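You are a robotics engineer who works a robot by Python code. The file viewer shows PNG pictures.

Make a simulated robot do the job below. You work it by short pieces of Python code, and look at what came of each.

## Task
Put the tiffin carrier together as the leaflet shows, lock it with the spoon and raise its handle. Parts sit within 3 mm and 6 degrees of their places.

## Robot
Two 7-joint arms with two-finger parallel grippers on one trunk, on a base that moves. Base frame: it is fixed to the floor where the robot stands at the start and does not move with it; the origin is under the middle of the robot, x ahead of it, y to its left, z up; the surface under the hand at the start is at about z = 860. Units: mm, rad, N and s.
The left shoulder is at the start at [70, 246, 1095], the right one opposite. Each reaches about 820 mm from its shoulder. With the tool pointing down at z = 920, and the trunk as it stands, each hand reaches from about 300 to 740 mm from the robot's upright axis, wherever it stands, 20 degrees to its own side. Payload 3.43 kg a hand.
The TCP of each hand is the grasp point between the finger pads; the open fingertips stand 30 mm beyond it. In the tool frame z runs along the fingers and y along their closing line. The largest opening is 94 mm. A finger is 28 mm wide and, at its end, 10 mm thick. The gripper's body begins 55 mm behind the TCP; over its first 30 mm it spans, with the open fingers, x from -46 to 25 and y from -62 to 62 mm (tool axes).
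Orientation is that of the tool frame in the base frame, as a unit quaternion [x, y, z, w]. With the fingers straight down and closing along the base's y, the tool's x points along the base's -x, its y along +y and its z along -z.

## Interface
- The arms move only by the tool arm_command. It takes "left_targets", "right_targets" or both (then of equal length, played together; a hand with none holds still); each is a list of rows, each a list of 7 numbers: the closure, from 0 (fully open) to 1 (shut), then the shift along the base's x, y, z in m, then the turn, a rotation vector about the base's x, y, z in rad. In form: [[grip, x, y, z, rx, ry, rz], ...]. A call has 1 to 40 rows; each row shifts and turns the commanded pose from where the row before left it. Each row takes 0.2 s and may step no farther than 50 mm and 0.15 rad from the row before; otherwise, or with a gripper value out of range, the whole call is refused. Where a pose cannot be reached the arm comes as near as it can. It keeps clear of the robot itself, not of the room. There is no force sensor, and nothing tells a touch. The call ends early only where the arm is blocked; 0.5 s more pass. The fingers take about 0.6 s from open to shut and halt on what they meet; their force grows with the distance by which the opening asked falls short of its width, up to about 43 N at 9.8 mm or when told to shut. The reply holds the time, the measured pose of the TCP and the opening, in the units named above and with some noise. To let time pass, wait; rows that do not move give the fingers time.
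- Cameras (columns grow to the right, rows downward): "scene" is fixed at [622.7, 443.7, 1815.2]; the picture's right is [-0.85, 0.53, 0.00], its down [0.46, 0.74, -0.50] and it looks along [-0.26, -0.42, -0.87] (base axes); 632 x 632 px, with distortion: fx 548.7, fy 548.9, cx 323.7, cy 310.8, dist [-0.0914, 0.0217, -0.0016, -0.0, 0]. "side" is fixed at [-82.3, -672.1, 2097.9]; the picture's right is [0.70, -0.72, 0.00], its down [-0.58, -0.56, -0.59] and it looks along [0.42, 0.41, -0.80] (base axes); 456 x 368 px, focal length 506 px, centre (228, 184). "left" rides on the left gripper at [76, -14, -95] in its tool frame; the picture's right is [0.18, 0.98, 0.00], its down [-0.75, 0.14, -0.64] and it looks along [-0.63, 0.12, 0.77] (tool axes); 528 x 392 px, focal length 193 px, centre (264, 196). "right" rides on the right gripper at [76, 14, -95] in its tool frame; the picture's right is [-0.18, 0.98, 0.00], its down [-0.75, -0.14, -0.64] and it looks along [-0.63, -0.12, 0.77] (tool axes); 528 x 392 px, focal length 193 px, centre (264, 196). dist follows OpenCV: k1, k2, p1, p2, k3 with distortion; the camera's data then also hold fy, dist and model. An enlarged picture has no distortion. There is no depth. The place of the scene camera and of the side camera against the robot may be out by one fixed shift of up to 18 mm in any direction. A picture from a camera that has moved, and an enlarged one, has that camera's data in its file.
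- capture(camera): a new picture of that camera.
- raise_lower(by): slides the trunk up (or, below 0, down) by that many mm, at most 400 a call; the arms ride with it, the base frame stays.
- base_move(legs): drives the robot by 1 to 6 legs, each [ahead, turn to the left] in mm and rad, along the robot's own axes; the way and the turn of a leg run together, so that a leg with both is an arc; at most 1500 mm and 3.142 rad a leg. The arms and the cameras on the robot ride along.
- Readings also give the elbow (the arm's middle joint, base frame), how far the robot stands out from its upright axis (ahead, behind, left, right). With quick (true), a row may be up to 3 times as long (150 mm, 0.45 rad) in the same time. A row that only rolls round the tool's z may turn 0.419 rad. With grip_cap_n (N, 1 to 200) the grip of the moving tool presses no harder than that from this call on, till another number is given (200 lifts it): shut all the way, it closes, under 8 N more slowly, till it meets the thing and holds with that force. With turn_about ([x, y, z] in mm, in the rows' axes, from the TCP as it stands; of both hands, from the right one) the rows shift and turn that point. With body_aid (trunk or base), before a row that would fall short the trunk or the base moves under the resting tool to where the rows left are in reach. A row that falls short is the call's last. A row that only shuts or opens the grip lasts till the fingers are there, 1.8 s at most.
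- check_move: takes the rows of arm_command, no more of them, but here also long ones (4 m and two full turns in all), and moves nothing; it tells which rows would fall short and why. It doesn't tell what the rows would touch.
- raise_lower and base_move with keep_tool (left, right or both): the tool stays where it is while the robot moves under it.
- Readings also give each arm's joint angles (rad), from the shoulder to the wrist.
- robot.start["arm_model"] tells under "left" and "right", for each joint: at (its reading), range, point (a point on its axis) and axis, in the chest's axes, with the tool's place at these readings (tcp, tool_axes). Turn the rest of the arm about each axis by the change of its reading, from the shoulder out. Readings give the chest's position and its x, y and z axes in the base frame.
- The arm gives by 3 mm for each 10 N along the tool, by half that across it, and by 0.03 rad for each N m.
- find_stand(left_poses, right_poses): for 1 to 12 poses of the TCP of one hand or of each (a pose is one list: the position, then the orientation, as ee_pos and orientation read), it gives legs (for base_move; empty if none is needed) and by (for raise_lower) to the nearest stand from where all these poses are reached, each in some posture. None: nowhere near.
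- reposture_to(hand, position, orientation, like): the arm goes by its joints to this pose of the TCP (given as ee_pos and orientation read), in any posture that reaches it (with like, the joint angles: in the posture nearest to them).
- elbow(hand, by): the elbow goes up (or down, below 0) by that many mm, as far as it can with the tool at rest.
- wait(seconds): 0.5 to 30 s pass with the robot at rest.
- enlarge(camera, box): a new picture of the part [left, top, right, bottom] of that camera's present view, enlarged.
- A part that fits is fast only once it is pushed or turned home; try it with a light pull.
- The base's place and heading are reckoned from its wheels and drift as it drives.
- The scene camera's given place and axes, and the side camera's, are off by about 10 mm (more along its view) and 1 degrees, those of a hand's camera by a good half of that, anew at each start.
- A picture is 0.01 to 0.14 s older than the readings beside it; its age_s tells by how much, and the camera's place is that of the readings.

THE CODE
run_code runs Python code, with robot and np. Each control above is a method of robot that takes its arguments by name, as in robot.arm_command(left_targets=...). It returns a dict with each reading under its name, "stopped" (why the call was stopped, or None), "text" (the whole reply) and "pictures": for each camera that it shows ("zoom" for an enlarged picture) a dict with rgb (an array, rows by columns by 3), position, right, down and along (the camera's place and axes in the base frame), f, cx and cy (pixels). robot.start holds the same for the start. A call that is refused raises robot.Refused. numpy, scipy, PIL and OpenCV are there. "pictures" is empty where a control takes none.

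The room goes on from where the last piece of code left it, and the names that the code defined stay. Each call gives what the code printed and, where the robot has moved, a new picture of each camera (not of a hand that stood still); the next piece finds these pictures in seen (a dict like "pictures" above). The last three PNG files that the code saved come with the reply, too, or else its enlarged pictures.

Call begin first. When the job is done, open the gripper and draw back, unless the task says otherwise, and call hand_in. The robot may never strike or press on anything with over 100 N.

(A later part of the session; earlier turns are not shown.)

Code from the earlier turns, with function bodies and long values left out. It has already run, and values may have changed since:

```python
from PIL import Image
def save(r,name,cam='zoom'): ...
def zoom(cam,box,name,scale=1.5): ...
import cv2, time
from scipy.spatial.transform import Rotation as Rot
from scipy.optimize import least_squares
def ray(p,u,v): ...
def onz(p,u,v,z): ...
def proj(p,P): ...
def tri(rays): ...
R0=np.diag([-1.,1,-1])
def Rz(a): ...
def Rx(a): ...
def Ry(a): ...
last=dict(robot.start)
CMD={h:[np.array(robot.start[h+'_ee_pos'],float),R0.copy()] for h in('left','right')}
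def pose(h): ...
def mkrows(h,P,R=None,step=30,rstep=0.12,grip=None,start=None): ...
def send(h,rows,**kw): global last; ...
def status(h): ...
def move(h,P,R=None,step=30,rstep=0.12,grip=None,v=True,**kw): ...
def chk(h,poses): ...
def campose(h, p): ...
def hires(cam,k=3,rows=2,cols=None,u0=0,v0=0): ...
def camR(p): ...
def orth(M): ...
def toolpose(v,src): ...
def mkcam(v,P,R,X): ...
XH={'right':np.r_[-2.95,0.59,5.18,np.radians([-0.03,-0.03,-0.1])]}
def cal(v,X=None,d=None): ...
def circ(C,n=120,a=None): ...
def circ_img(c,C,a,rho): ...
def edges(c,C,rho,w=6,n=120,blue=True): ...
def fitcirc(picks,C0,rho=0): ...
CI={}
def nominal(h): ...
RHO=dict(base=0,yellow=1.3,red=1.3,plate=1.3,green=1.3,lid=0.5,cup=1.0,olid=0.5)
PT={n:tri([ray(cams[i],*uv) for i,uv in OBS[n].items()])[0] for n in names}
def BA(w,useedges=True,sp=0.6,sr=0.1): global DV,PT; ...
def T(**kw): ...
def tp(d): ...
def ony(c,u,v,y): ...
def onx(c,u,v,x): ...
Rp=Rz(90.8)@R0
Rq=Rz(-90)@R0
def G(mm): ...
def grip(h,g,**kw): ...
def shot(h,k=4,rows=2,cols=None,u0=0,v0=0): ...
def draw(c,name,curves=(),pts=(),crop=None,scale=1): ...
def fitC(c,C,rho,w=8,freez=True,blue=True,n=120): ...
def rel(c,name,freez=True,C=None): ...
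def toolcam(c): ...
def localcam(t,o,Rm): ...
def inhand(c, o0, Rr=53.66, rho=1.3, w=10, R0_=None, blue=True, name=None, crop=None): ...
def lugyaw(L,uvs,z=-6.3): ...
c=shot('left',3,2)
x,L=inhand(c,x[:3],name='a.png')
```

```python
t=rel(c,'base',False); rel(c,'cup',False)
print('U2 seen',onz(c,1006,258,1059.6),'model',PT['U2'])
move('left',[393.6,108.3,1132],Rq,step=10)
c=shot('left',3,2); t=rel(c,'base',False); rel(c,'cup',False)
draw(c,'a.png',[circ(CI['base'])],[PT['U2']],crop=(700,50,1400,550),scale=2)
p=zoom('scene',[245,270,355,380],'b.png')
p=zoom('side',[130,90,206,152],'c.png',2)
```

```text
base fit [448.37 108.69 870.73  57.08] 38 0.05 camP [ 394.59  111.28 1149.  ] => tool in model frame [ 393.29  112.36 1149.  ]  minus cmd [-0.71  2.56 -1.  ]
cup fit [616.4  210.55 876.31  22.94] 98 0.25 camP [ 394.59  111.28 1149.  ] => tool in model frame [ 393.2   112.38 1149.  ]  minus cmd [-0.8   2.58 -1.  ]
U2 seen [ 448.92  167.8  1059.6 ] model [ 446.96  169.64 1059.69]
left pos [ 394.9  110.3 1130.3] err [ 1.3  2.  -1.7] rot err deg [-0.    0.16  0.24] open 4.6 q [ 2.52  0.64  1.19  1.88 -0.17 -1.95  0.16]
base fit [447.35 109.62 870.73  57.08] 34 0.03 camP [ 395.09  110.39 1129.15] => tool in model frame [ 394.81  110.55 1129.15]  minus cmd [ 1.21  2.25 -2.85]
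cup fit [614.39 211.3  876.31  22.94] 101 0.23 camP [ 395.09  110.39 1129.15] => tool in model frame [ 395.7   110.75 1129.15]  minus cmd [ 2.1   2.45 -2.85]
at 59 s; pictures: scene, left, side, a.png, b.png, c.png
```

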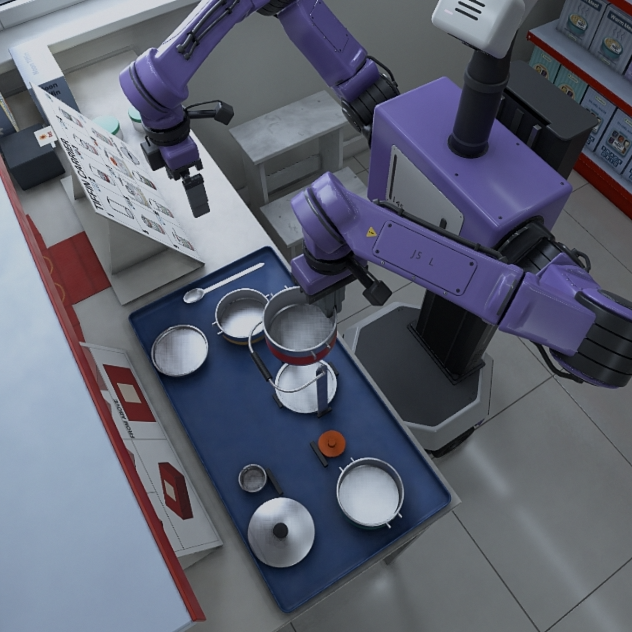

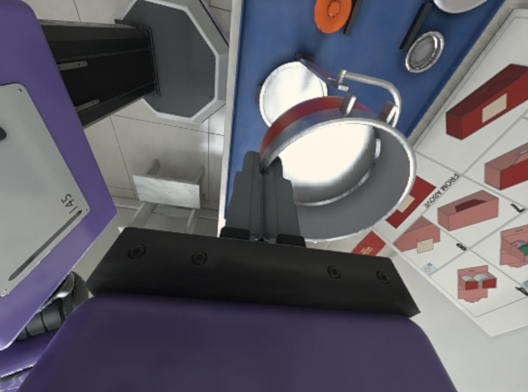

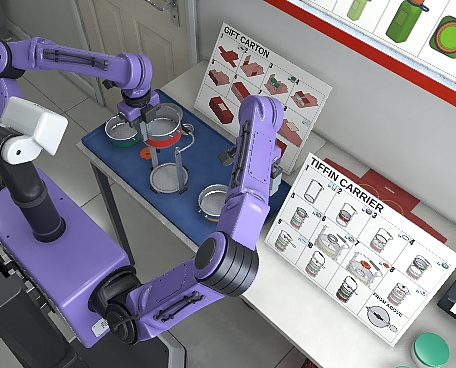

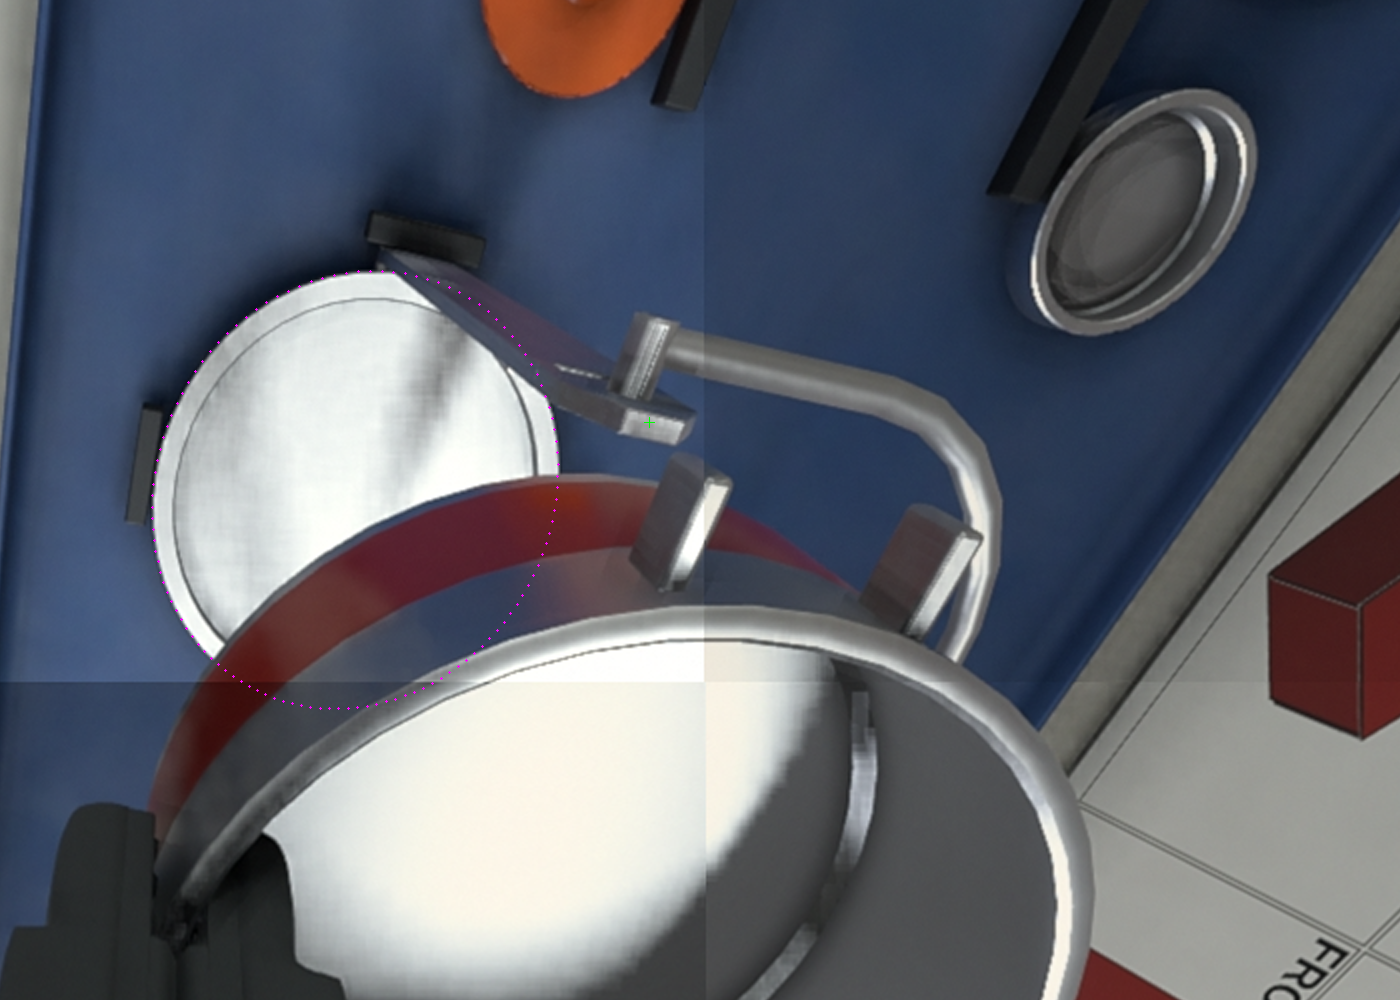

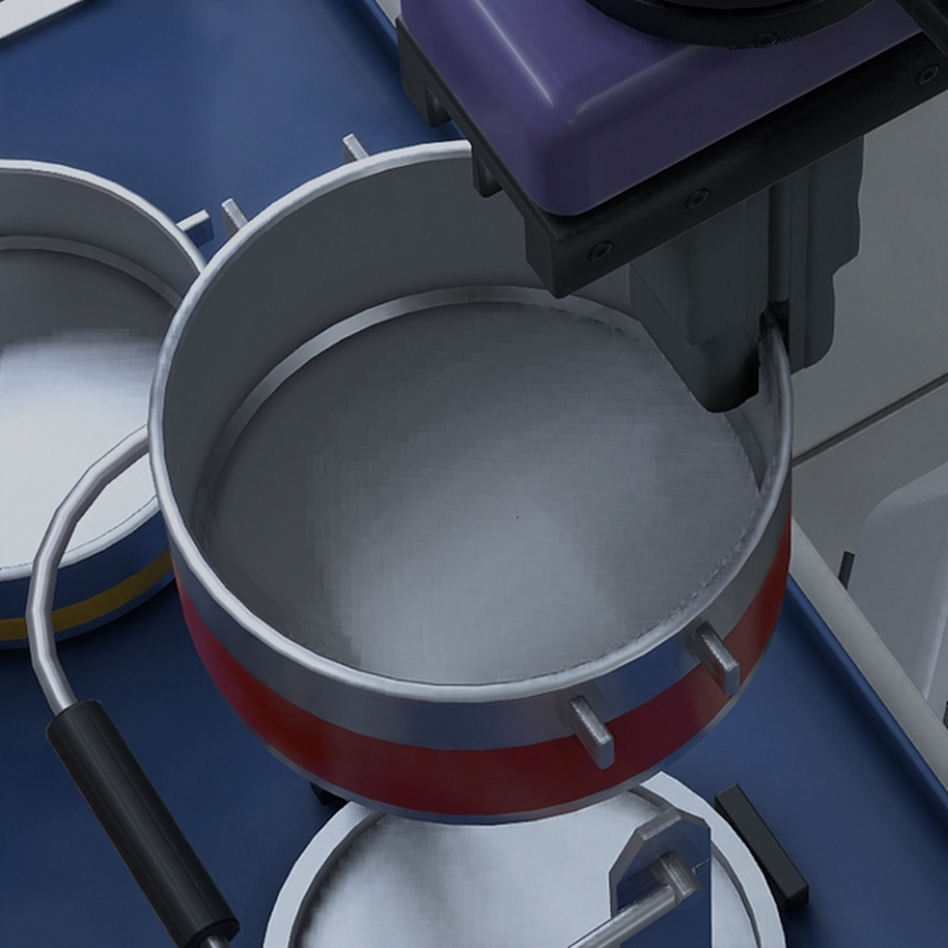

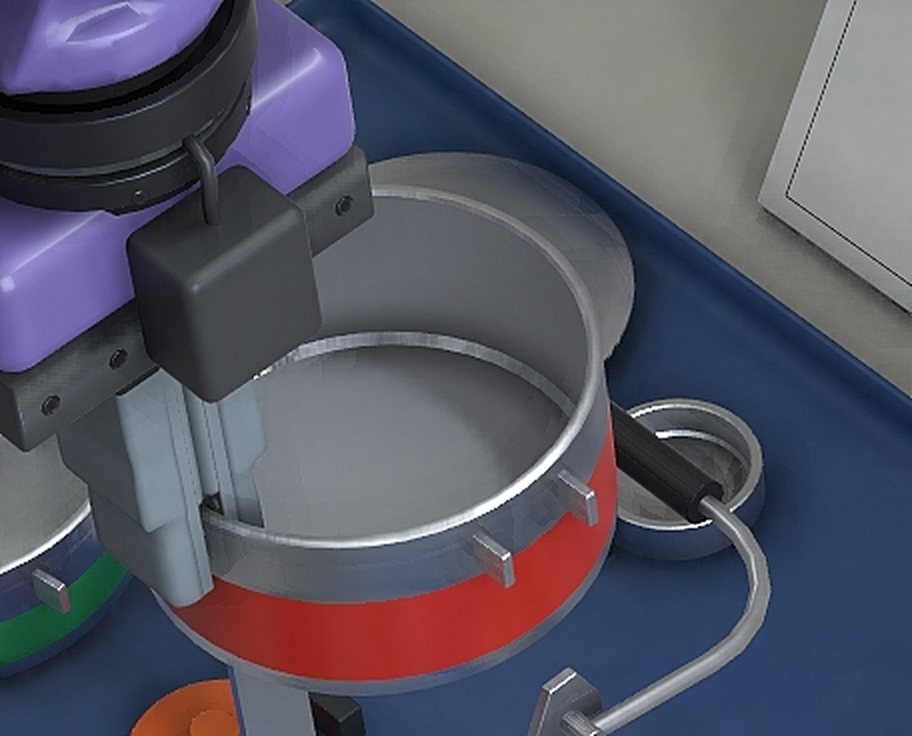

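```python
move('left',[392.8,108.3,1090],Rq,step=6)
c=shot('left',3,2); t=rel(c,'base',False)
draw(c,'a.png',[circ(CI['base'])],[PT['U2']],crop=(700,50,1400,550),scale=1.5)
p=zoom('scene',[245,285,355,395],'b.png')
p=zoom('side',[130,100,206,162],'c.png',2)
```

```text
left pos [ 393.3  110.9 1090.1] err [0.5 2.6 0.1] rot err deg [-0.    0.16  0.24] open 4.6 q [ 2.45  0.67  1.18  1.97 -0.29 -1.85  0.16]
base fit [446.73 109.19 870.73  57.08] 27 0.06 camP [ 393.03  109.86 1089.19] => tool in model frame [ 393.36  110.45 1089.19]  minus cmd [ 0.56  2.15 -0.81]
at 61 s; pictures: scene, left, side, a.png, b.png, c.png
```

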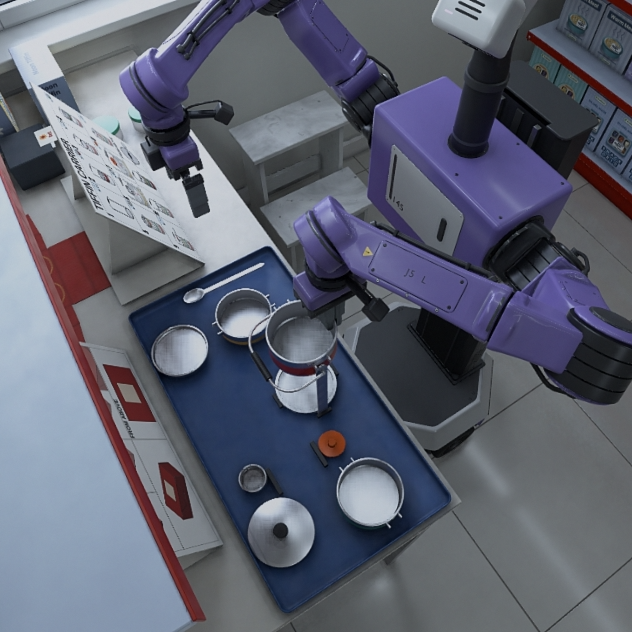

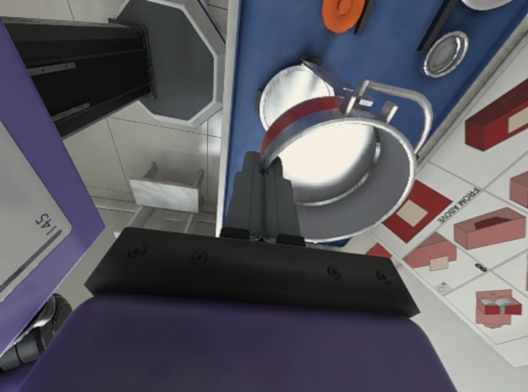

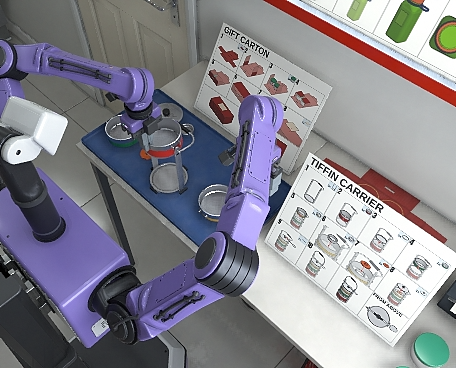

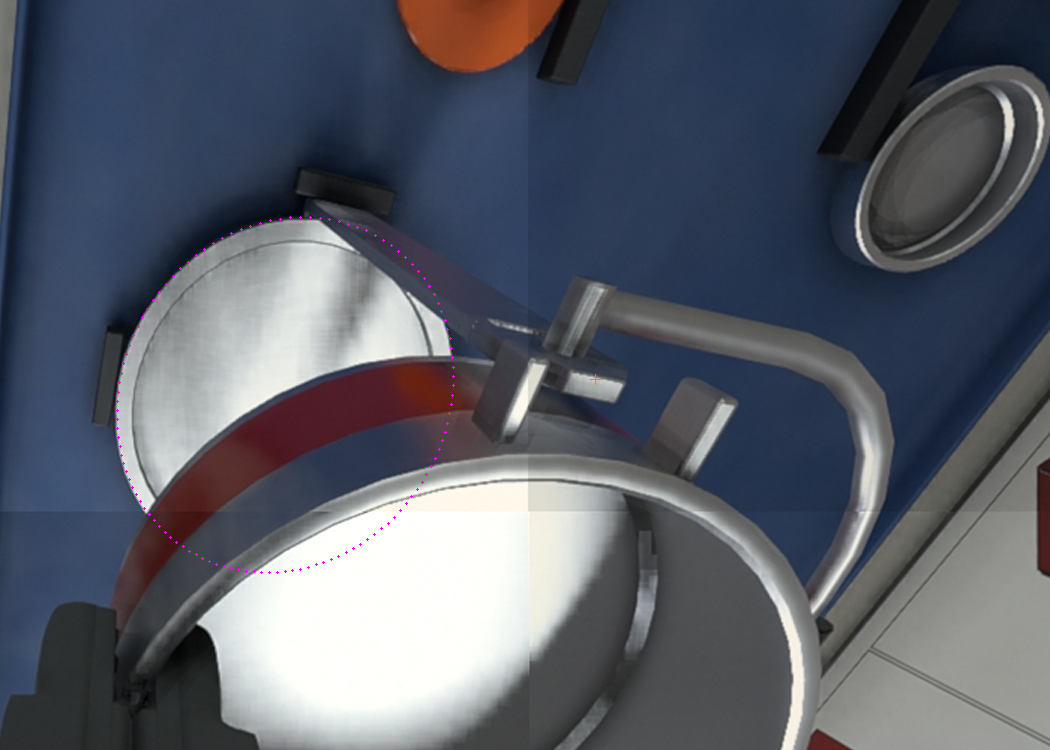

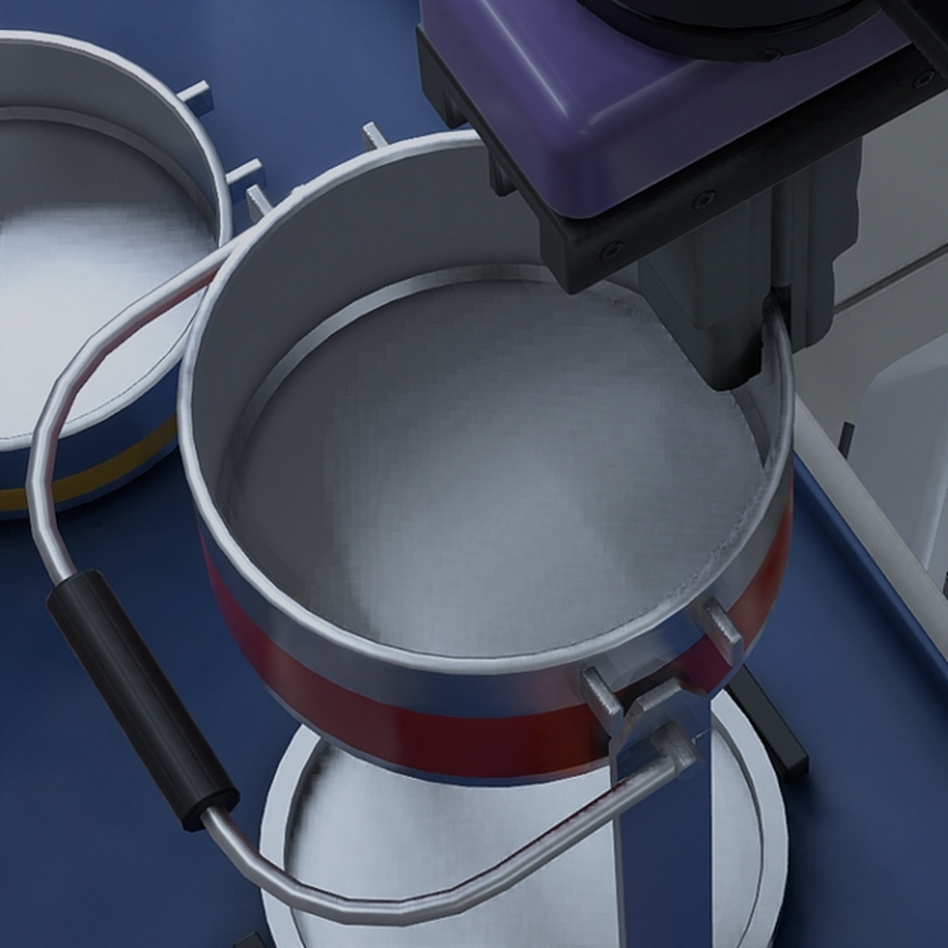

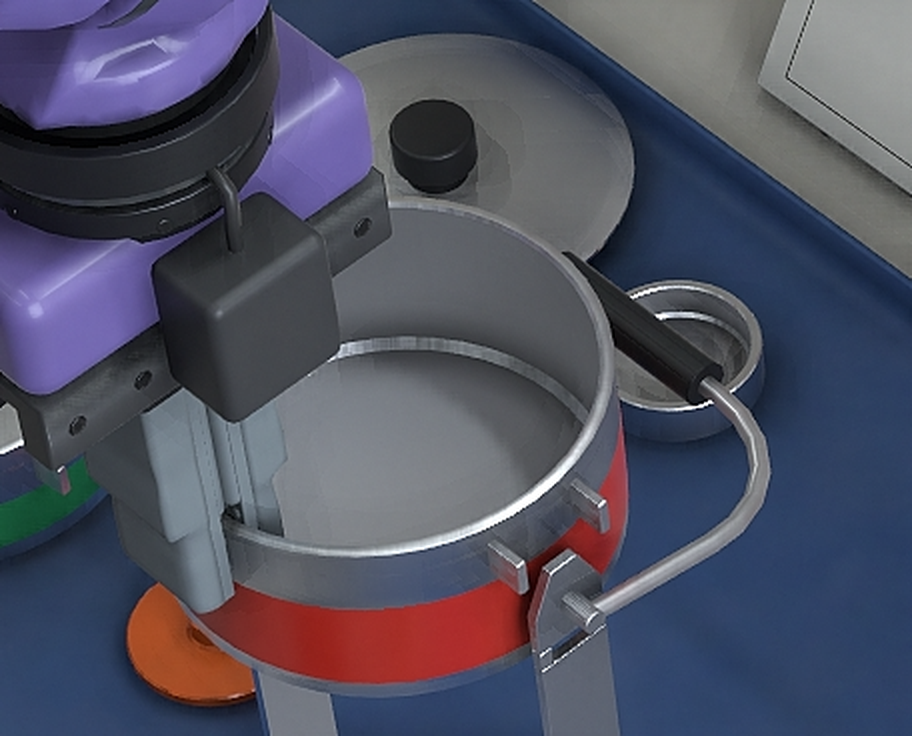

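```python
move('left',[393.2,108.3,1075],Rq,step=4)
move('left',[393.2,108.3,1058],Rq,step=4)
c=shot('left',3,2); t=rel(c,'base',False)
draw(c,'a.png',[circ(CI['base'])],[PT['U2']],crop=(700,50,1400,550),scale=1.2)
p=zoom('scene',[245,295,355,405],'b.png',1.2)
p=zoom('side',[130,110,206,172],'c.png',2)
```

```text
left pos [ 393.5  111.1 1076.3] err [0.3 2.8 1.3] rot err deg [0.08 0.08 0.16] open 4.6 q [ 2.43  0.68  1.17  2.   -0.34 -1.81  0.15]
left pos [ 393.6  109.3 1059.2] err [0.4 1.  1.2] rot err deg [0.08 0.08 0.16] open 4.6 q [ 2.4   0.68  1.16  2.02 -0.39 -1.76  0.15]
base fit [447.83 110.02 870.73  57.08] 24 0.03 camP [ 394.39  109.51 1056.78] => tool in model frame [ 393.63  109.26 1056.78]  minus cmd [ 0.43  0.96 -1.22]
at 64 s; pictures: scene, left, side, a.png, b.png, c.png
```

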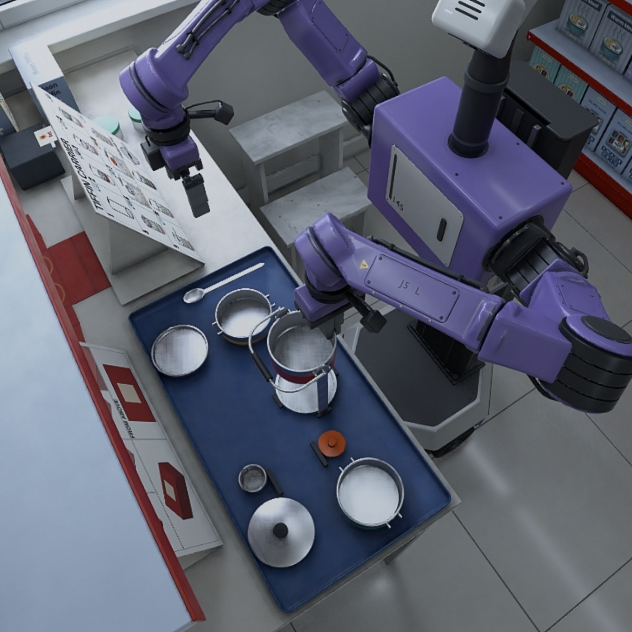

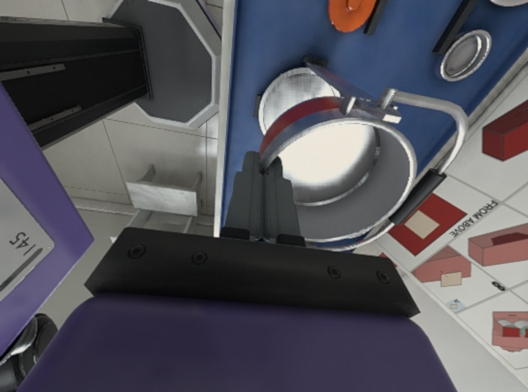

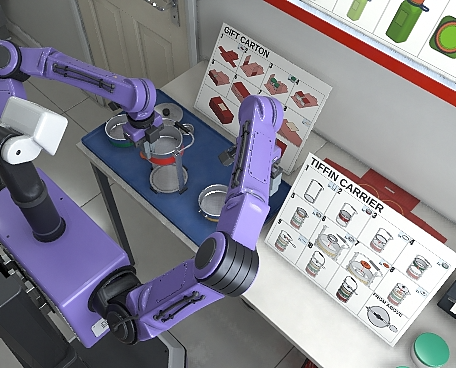

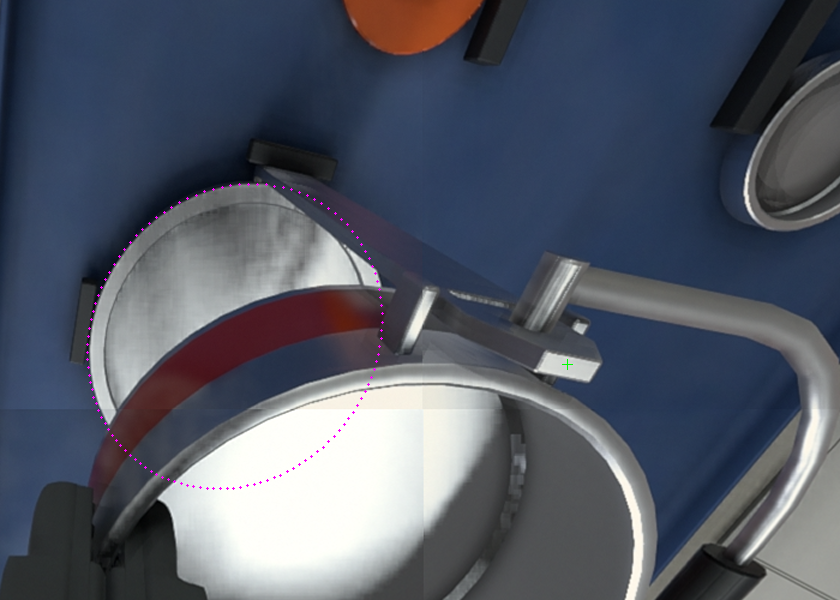

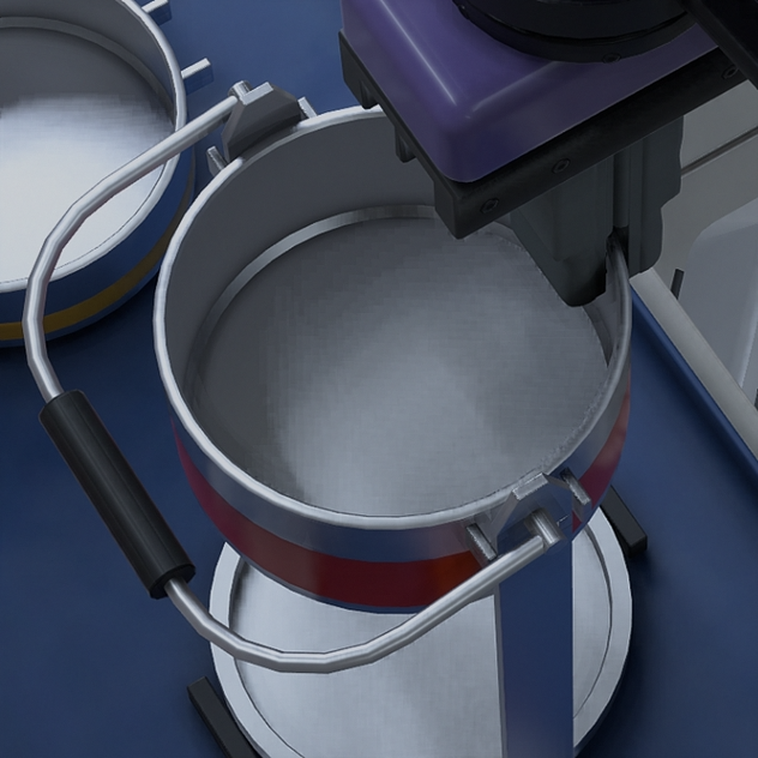

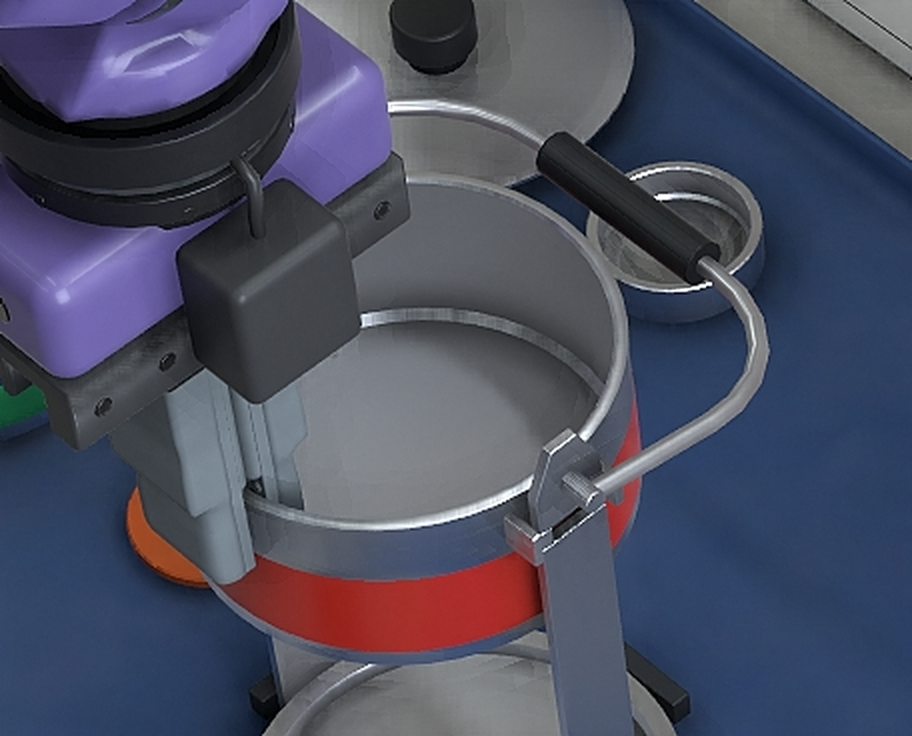

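```python
def est(h,n=None):
    # best estimate of the TCP: reading and camera place averaged
    p=robot.capture(camera=h)['pictures'][h]; v=dict(p,cam=h); P,R=toolpose(v,'cam')
    Pr=pose(h)[0]+({'left':np.array([-0.2,-0.3,-1.3]),'right':np.array([0,-0.15,-0.4])}[h])
    return (P+Pr)/2
def descend(h,xy,zs,step=6,gain=0.6):
    for z in zs:
        e=est(h); d=np.clip((np.array(xy)-e[:2])*gain,-1.2,1.2)
        move(h,[*(CMD[h][0][:2]+d),z],step=step,v=False); print(z,'est',est(h),'cmd',CMD[h][0])
descend('left',(393.85,110.4),[1035,1010,985,965])
print(last['left_elbow'],last['left_joint angles'])
c=shot('left',3,2); rel(c,'cup',False)
draw(c,'a.png',[circ(CI['base'])],[PT['U2']],crop=(600,0,1584,700),scale=1)
p=zoom('scene',[255,310,385,440],'b.png',1.2)
p=zoom('side',[115,100,225,200],'c.png',2)
```

```text
1035 est [ 393.37  111.55 1034.18] cmd [ 393.17  108.99 1035.  ]
1010 est [ 395.36  109.76 1009.28] cmd [ 393.46  108.3  1010.  ]
985 est [393.45 111.04 984.59] cmd [392.55 108.68 985.  ]
965 est [393.72 111.28 963.95] cmd [392.79 108.3  965.  ]
[265.1, 412.5, 1233.8] [2.244, 0.693, 1.08, 2.131, -0.689, -1.548, 0.138]
cup fit [615.84 211.56 876.31  22.94] 21 0.06 camP [393.75 111.06 963.71] => tool in model frame [392.91 111.15 963.71]  minus cmd [ 0.12  2.85 -1.29]
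at 69 s; pictures: scene, left, side, a.png, b.png, c.png
```

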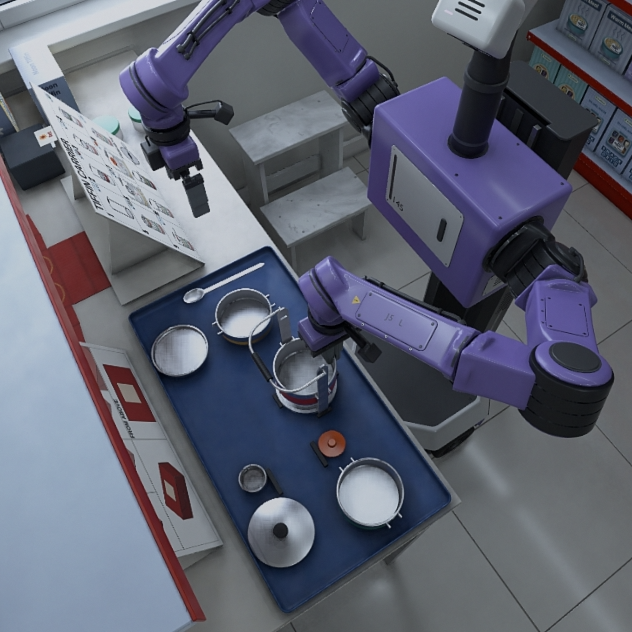

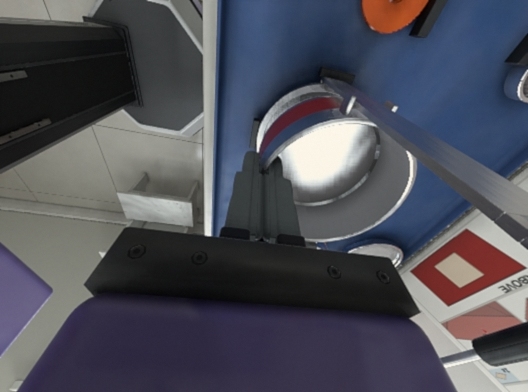

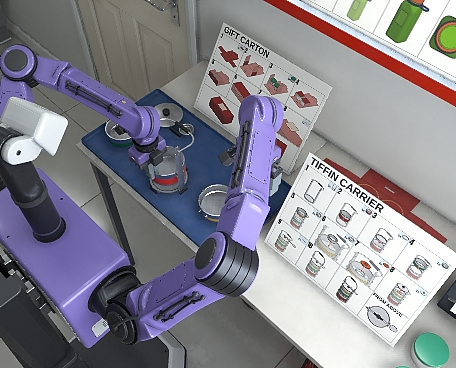

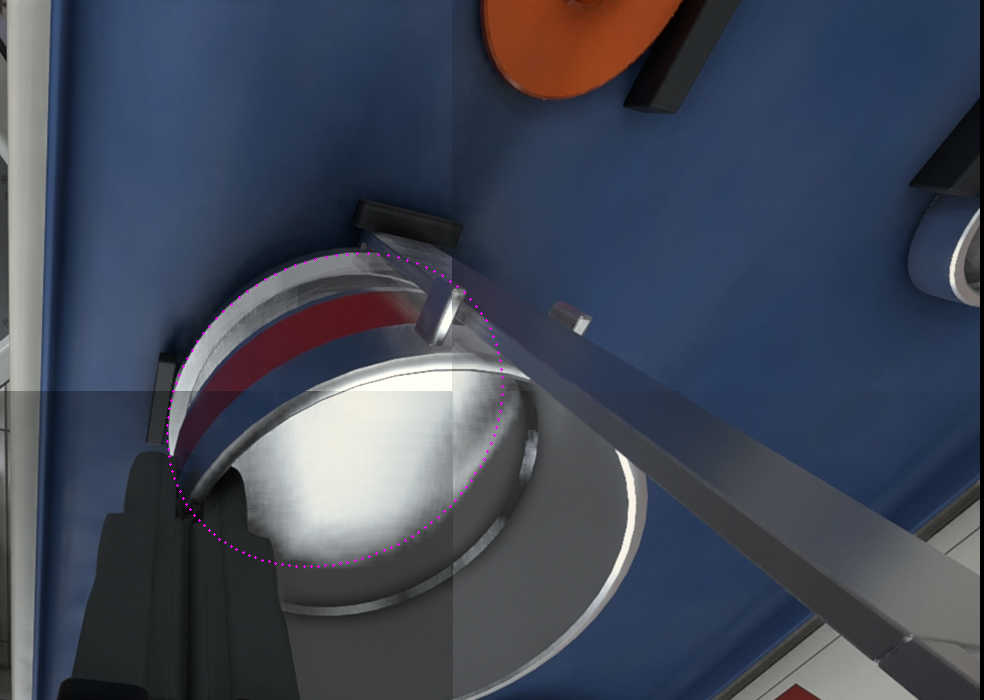

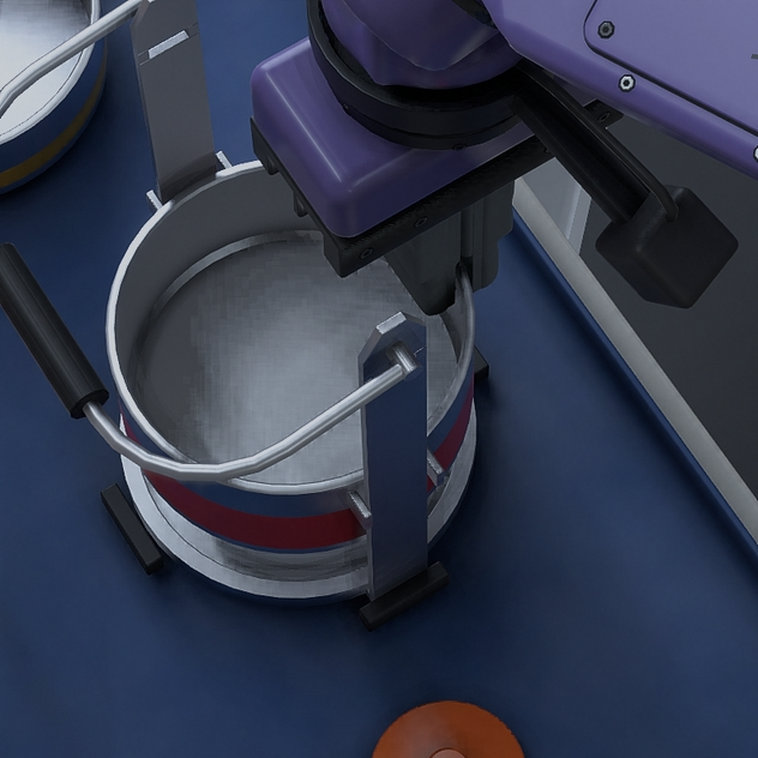

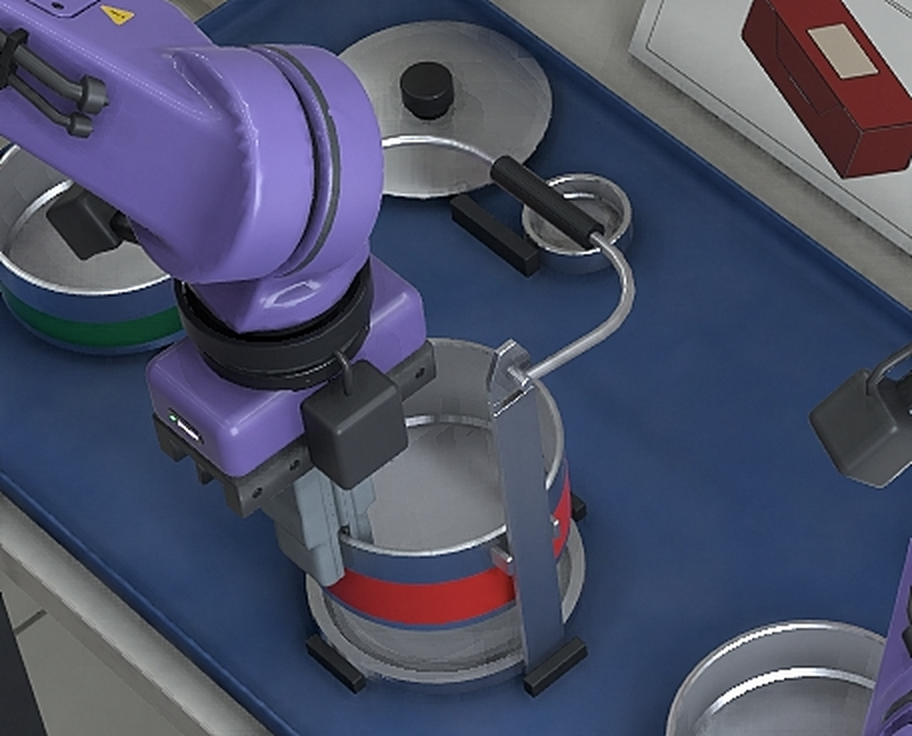

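```python
descend('left',(394.0,110.4),[948,941,937,934,932],step=4,gain=0.5)
c=shot('left',3,2); x,L=inhand(c,[-0.57,53.03,11.85],w=4); rel(c,'base',False)
draw(c,'a.png',[circ(CI['base'])],[PT['U2']],crop=(600,100,1400,780),scale=1)
p=zoom('scene',[255,320,365,430],'b.png',1.2)
```

```text
948 est [393.49 110.24 947.13] cmd [392.93 107.86 948.  ]
941 est [393.89 109.35 941.22] cmd [393.19 107.94 941.  ]
937 est [392.7  110.09 936.53] cmd [393.24 108.46 937.  ]
934 est [394.39 111.05 932.18] cmd [393.89 108.62 934.  ]
932 est [394.57 110.31 932.26] cmd [393.7  108.29 932.  ]
in hand: centre [-0.58 53.05 11.85] tilt deg (tool x,y) [0.4  0.27] 82 0.01
base fit [447.76 109.3  870.73  57.08] 19 0.17 camP [395.03 110.22 932.23] => tool in model frame [394.34 110.7  932.23]  minus cmd [0.64 2.41 0.23]
at 73 s; pictures: scene, left, side, a.png, b.png
```

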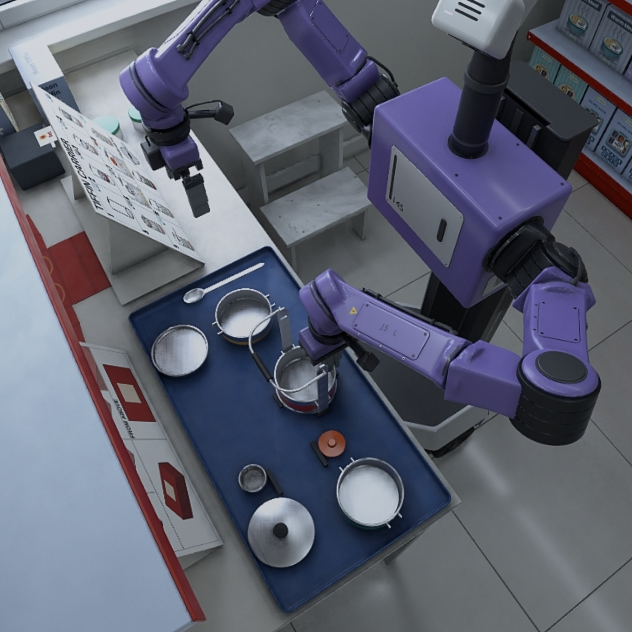

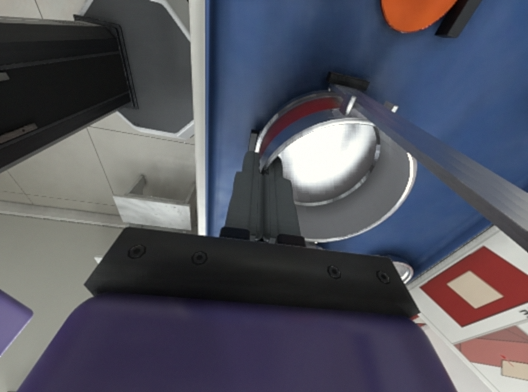

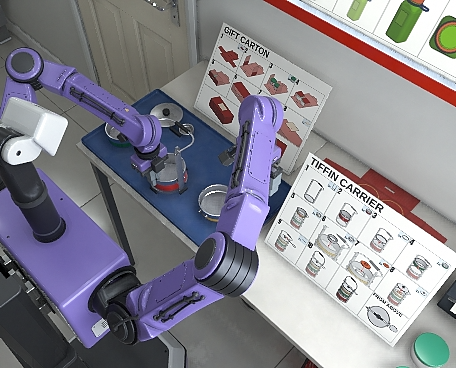

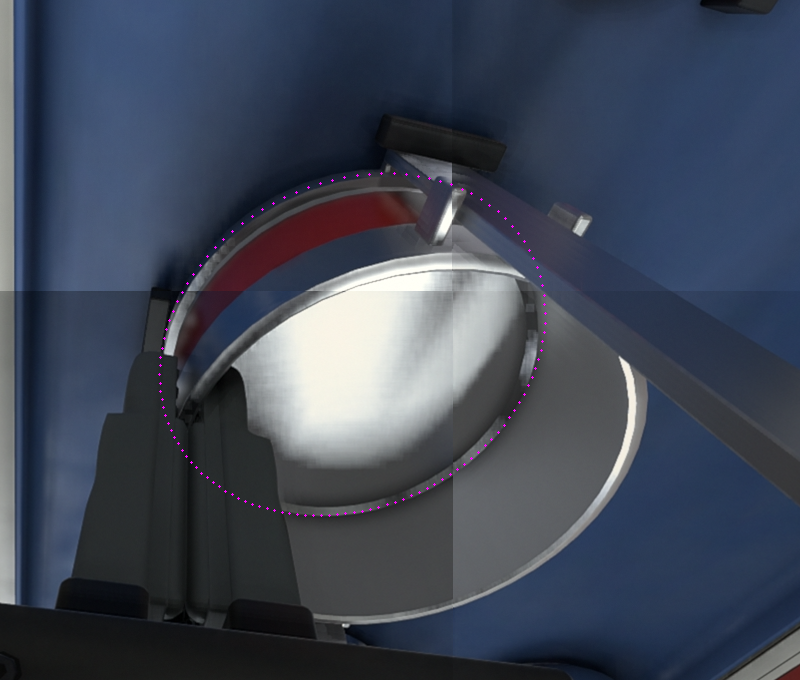

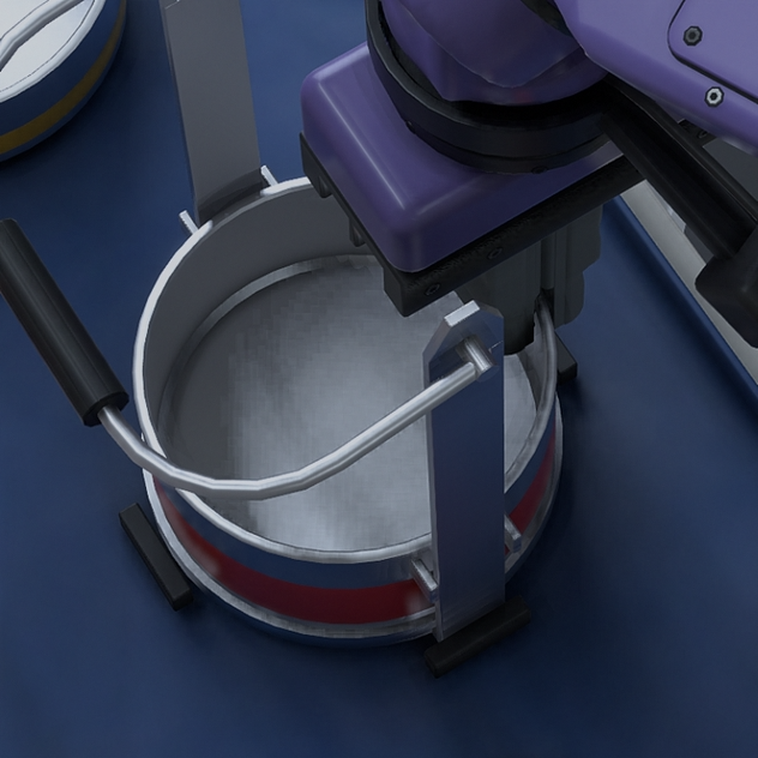

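```python
grip('left',G(26))
c=shot('left',3,2); x,L=inhand(c,[-0.57,53.03,11.85],w=6)
P=CMD['left'][0].copy()
move('left',[P[0],P[1],990],step=12)
c=shot('left',3,2); print(fitC(c,[447,110,920.4,53.66],1.3))
move('left',[P[0],P[1],1130],step=25)
c=shot('left',3,2); print(fitC(c,[447,110,920.4,53.66],1.3)); rel(c,'cup',False)
draw(c,'a.png',[circ([447,110,920.4,53.66])],[PT['U2']],crop=(600,0,1400,680),scale=1)
p=zoom('scene',[255,320,365,430],'b.png',1.2)
```

```text
opening 26.3
in hand: centre [-0.33 53.15  9.82] tilt deg (tool x,y) [0.39 0.31] 95 0.05
left pos [393.8 109.9 990.5] err [0.1  1.61 0.5 ] rot err deg [-0.08 -0.08  0.16] open 26.3 q [ 2.28  0.7   1.11  2.11 -0.61 -1.61  0.14]
(array([448.88, 111.3 , 920.62,  53.66]), 60, 0.2192380750062877)
left pos [ 393.6  110.7 1131.4] err [-0.1   2.41  1.4 ] rot err deg [-0.08 -0.08  0.16] open 26.3 q [ 2.52  0.65  1.19  1.88 -0.17 -1.95  0.16]
(array([445.74, 109.88, 922.24,  53.66]), 52, 0.31616190039985115)
cup fit [614.18 210.09 876.31  22.94] 101 0.22 camP [ 392.88  110.37 1129.86] => tool in model frame [ 393.7   111.92 1129.86]  minus cmd [ 0.01  3.63 -0.14]
at 77 s; pictures: scene, left, side, a.png, b.png
```

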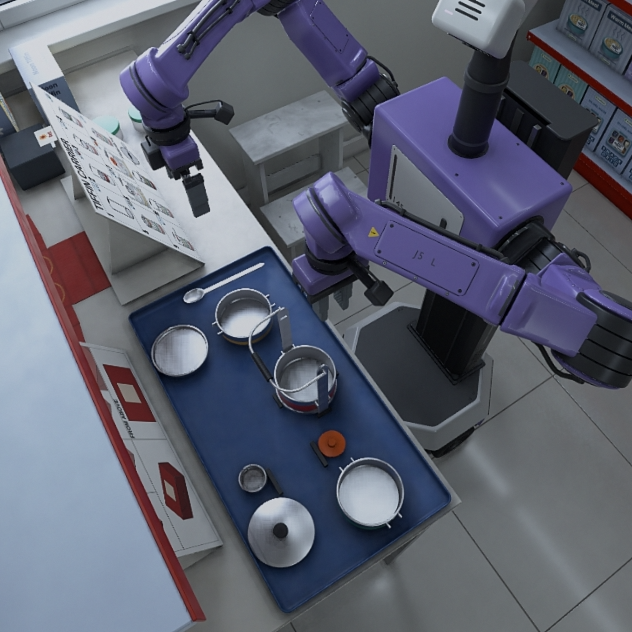

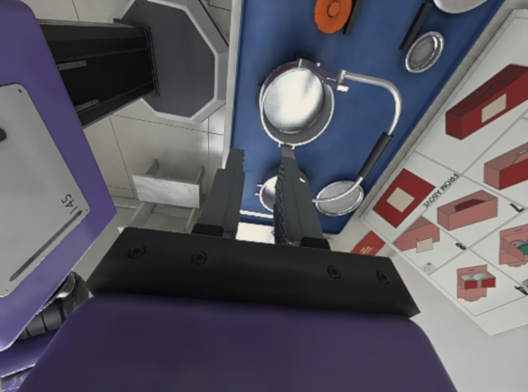

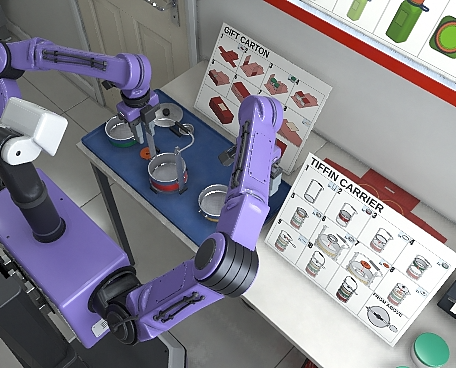

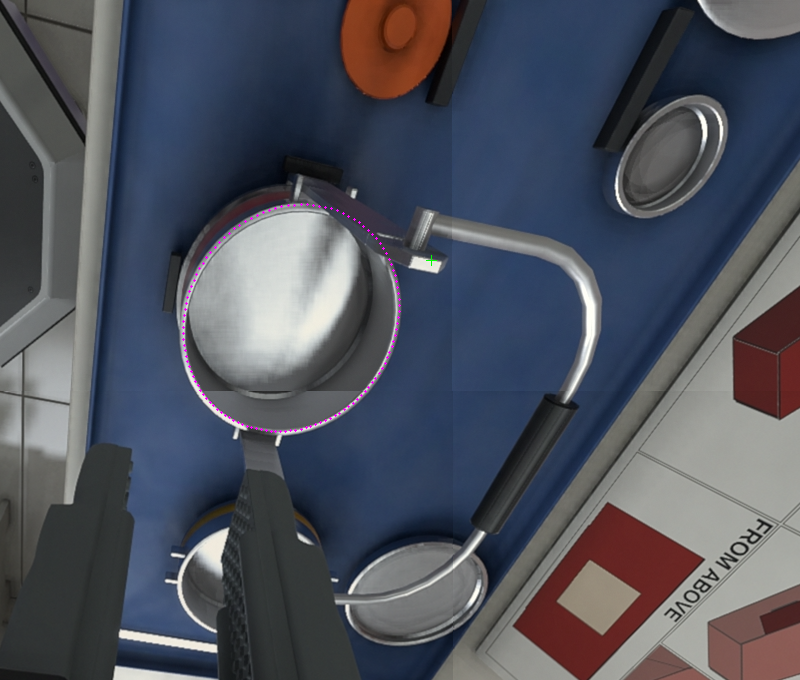

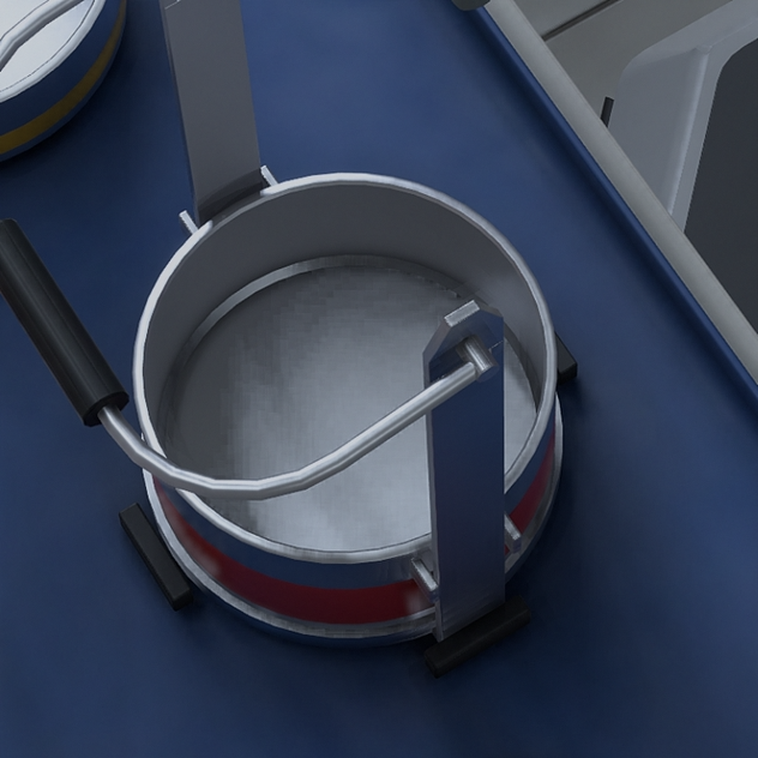

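```python
CI['red']=np.array([447.2,110.2,920.8,53.66])
move('left',[420,340,1130],Rq)
chk('right',[([600,-60,1060],R0),([616.8,-23.8,960],R0),([616.8,-23.8,899],R0),([600,-40,1130],R0),([394,110,1130],Rz(90)@R0),([394,110,950],Rz(90)@R0)])
move('right',[560,-80,1100],R0,grip=G(24))
move('right',[616.8,-23.8,1020],R0)
move('right',[616.8,-23.8,935],R0,step=20)
c=shot('right',4,2); rel(c,'plate'); rel(c,'plate',False)
draw(c,'a.png',[circ(CI['plate'])],crop=(400,100,1400,784),scale=1.4)
p=zoom('side',[222,150,298,212],'c.png',2)
```

```text
left pos [ 420.2  343.6 1129.1] err [ 0.2  3.6 -0.9] rot err deg [-0.24 -0.08  0.16] open 26.3 q [ 2.64  1.18  0.99  1.84 -0.19 -2.4  -0.04]
every row is in reach
right pos [ 558.6  -78.5 1100.7] err [-1.4  1.5  0.7] rot err deg [0.   0.11 0.11] open 23.8 q [ 2.38  0.16  0.83  1.17 -0.06 -1.81  1.23]
right pos [ 617.   -22.2 1021.5] err [0.2 1.6 1.5] rot err deg [0.   0.34 0.11] open 23.8 q [ 2.08 -0.1   0.79  0.75 -0.07 -1.8   1.15]
right pos [617.4 -21.8 935. ] err [0.6 2.  0. ] rot err deg [0.   0.23 0.11] open 23.8 q [ 1.98 -0.08  0.75  0.86 -0.21 -1.56  1.09]
plate fit [616.53 -75.19 876.05  53.66] 88 0.4 camP [617.12 -21.52 933.95] => tool in model frame [617.41 -22.94 935.07]  minus cmd [0.61 0.86 0.07]
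plate fit [616.43 -74.86 877.17  53.66] 87 0.97 camP [617.12 -21.52 933.95] => tool in model frame [617.51 -23.28 933.95]  minus cmd [ 0.71  0.52 -1.05]
at 84 s; pictures: scene, right, left, side, a.png, c.png
```

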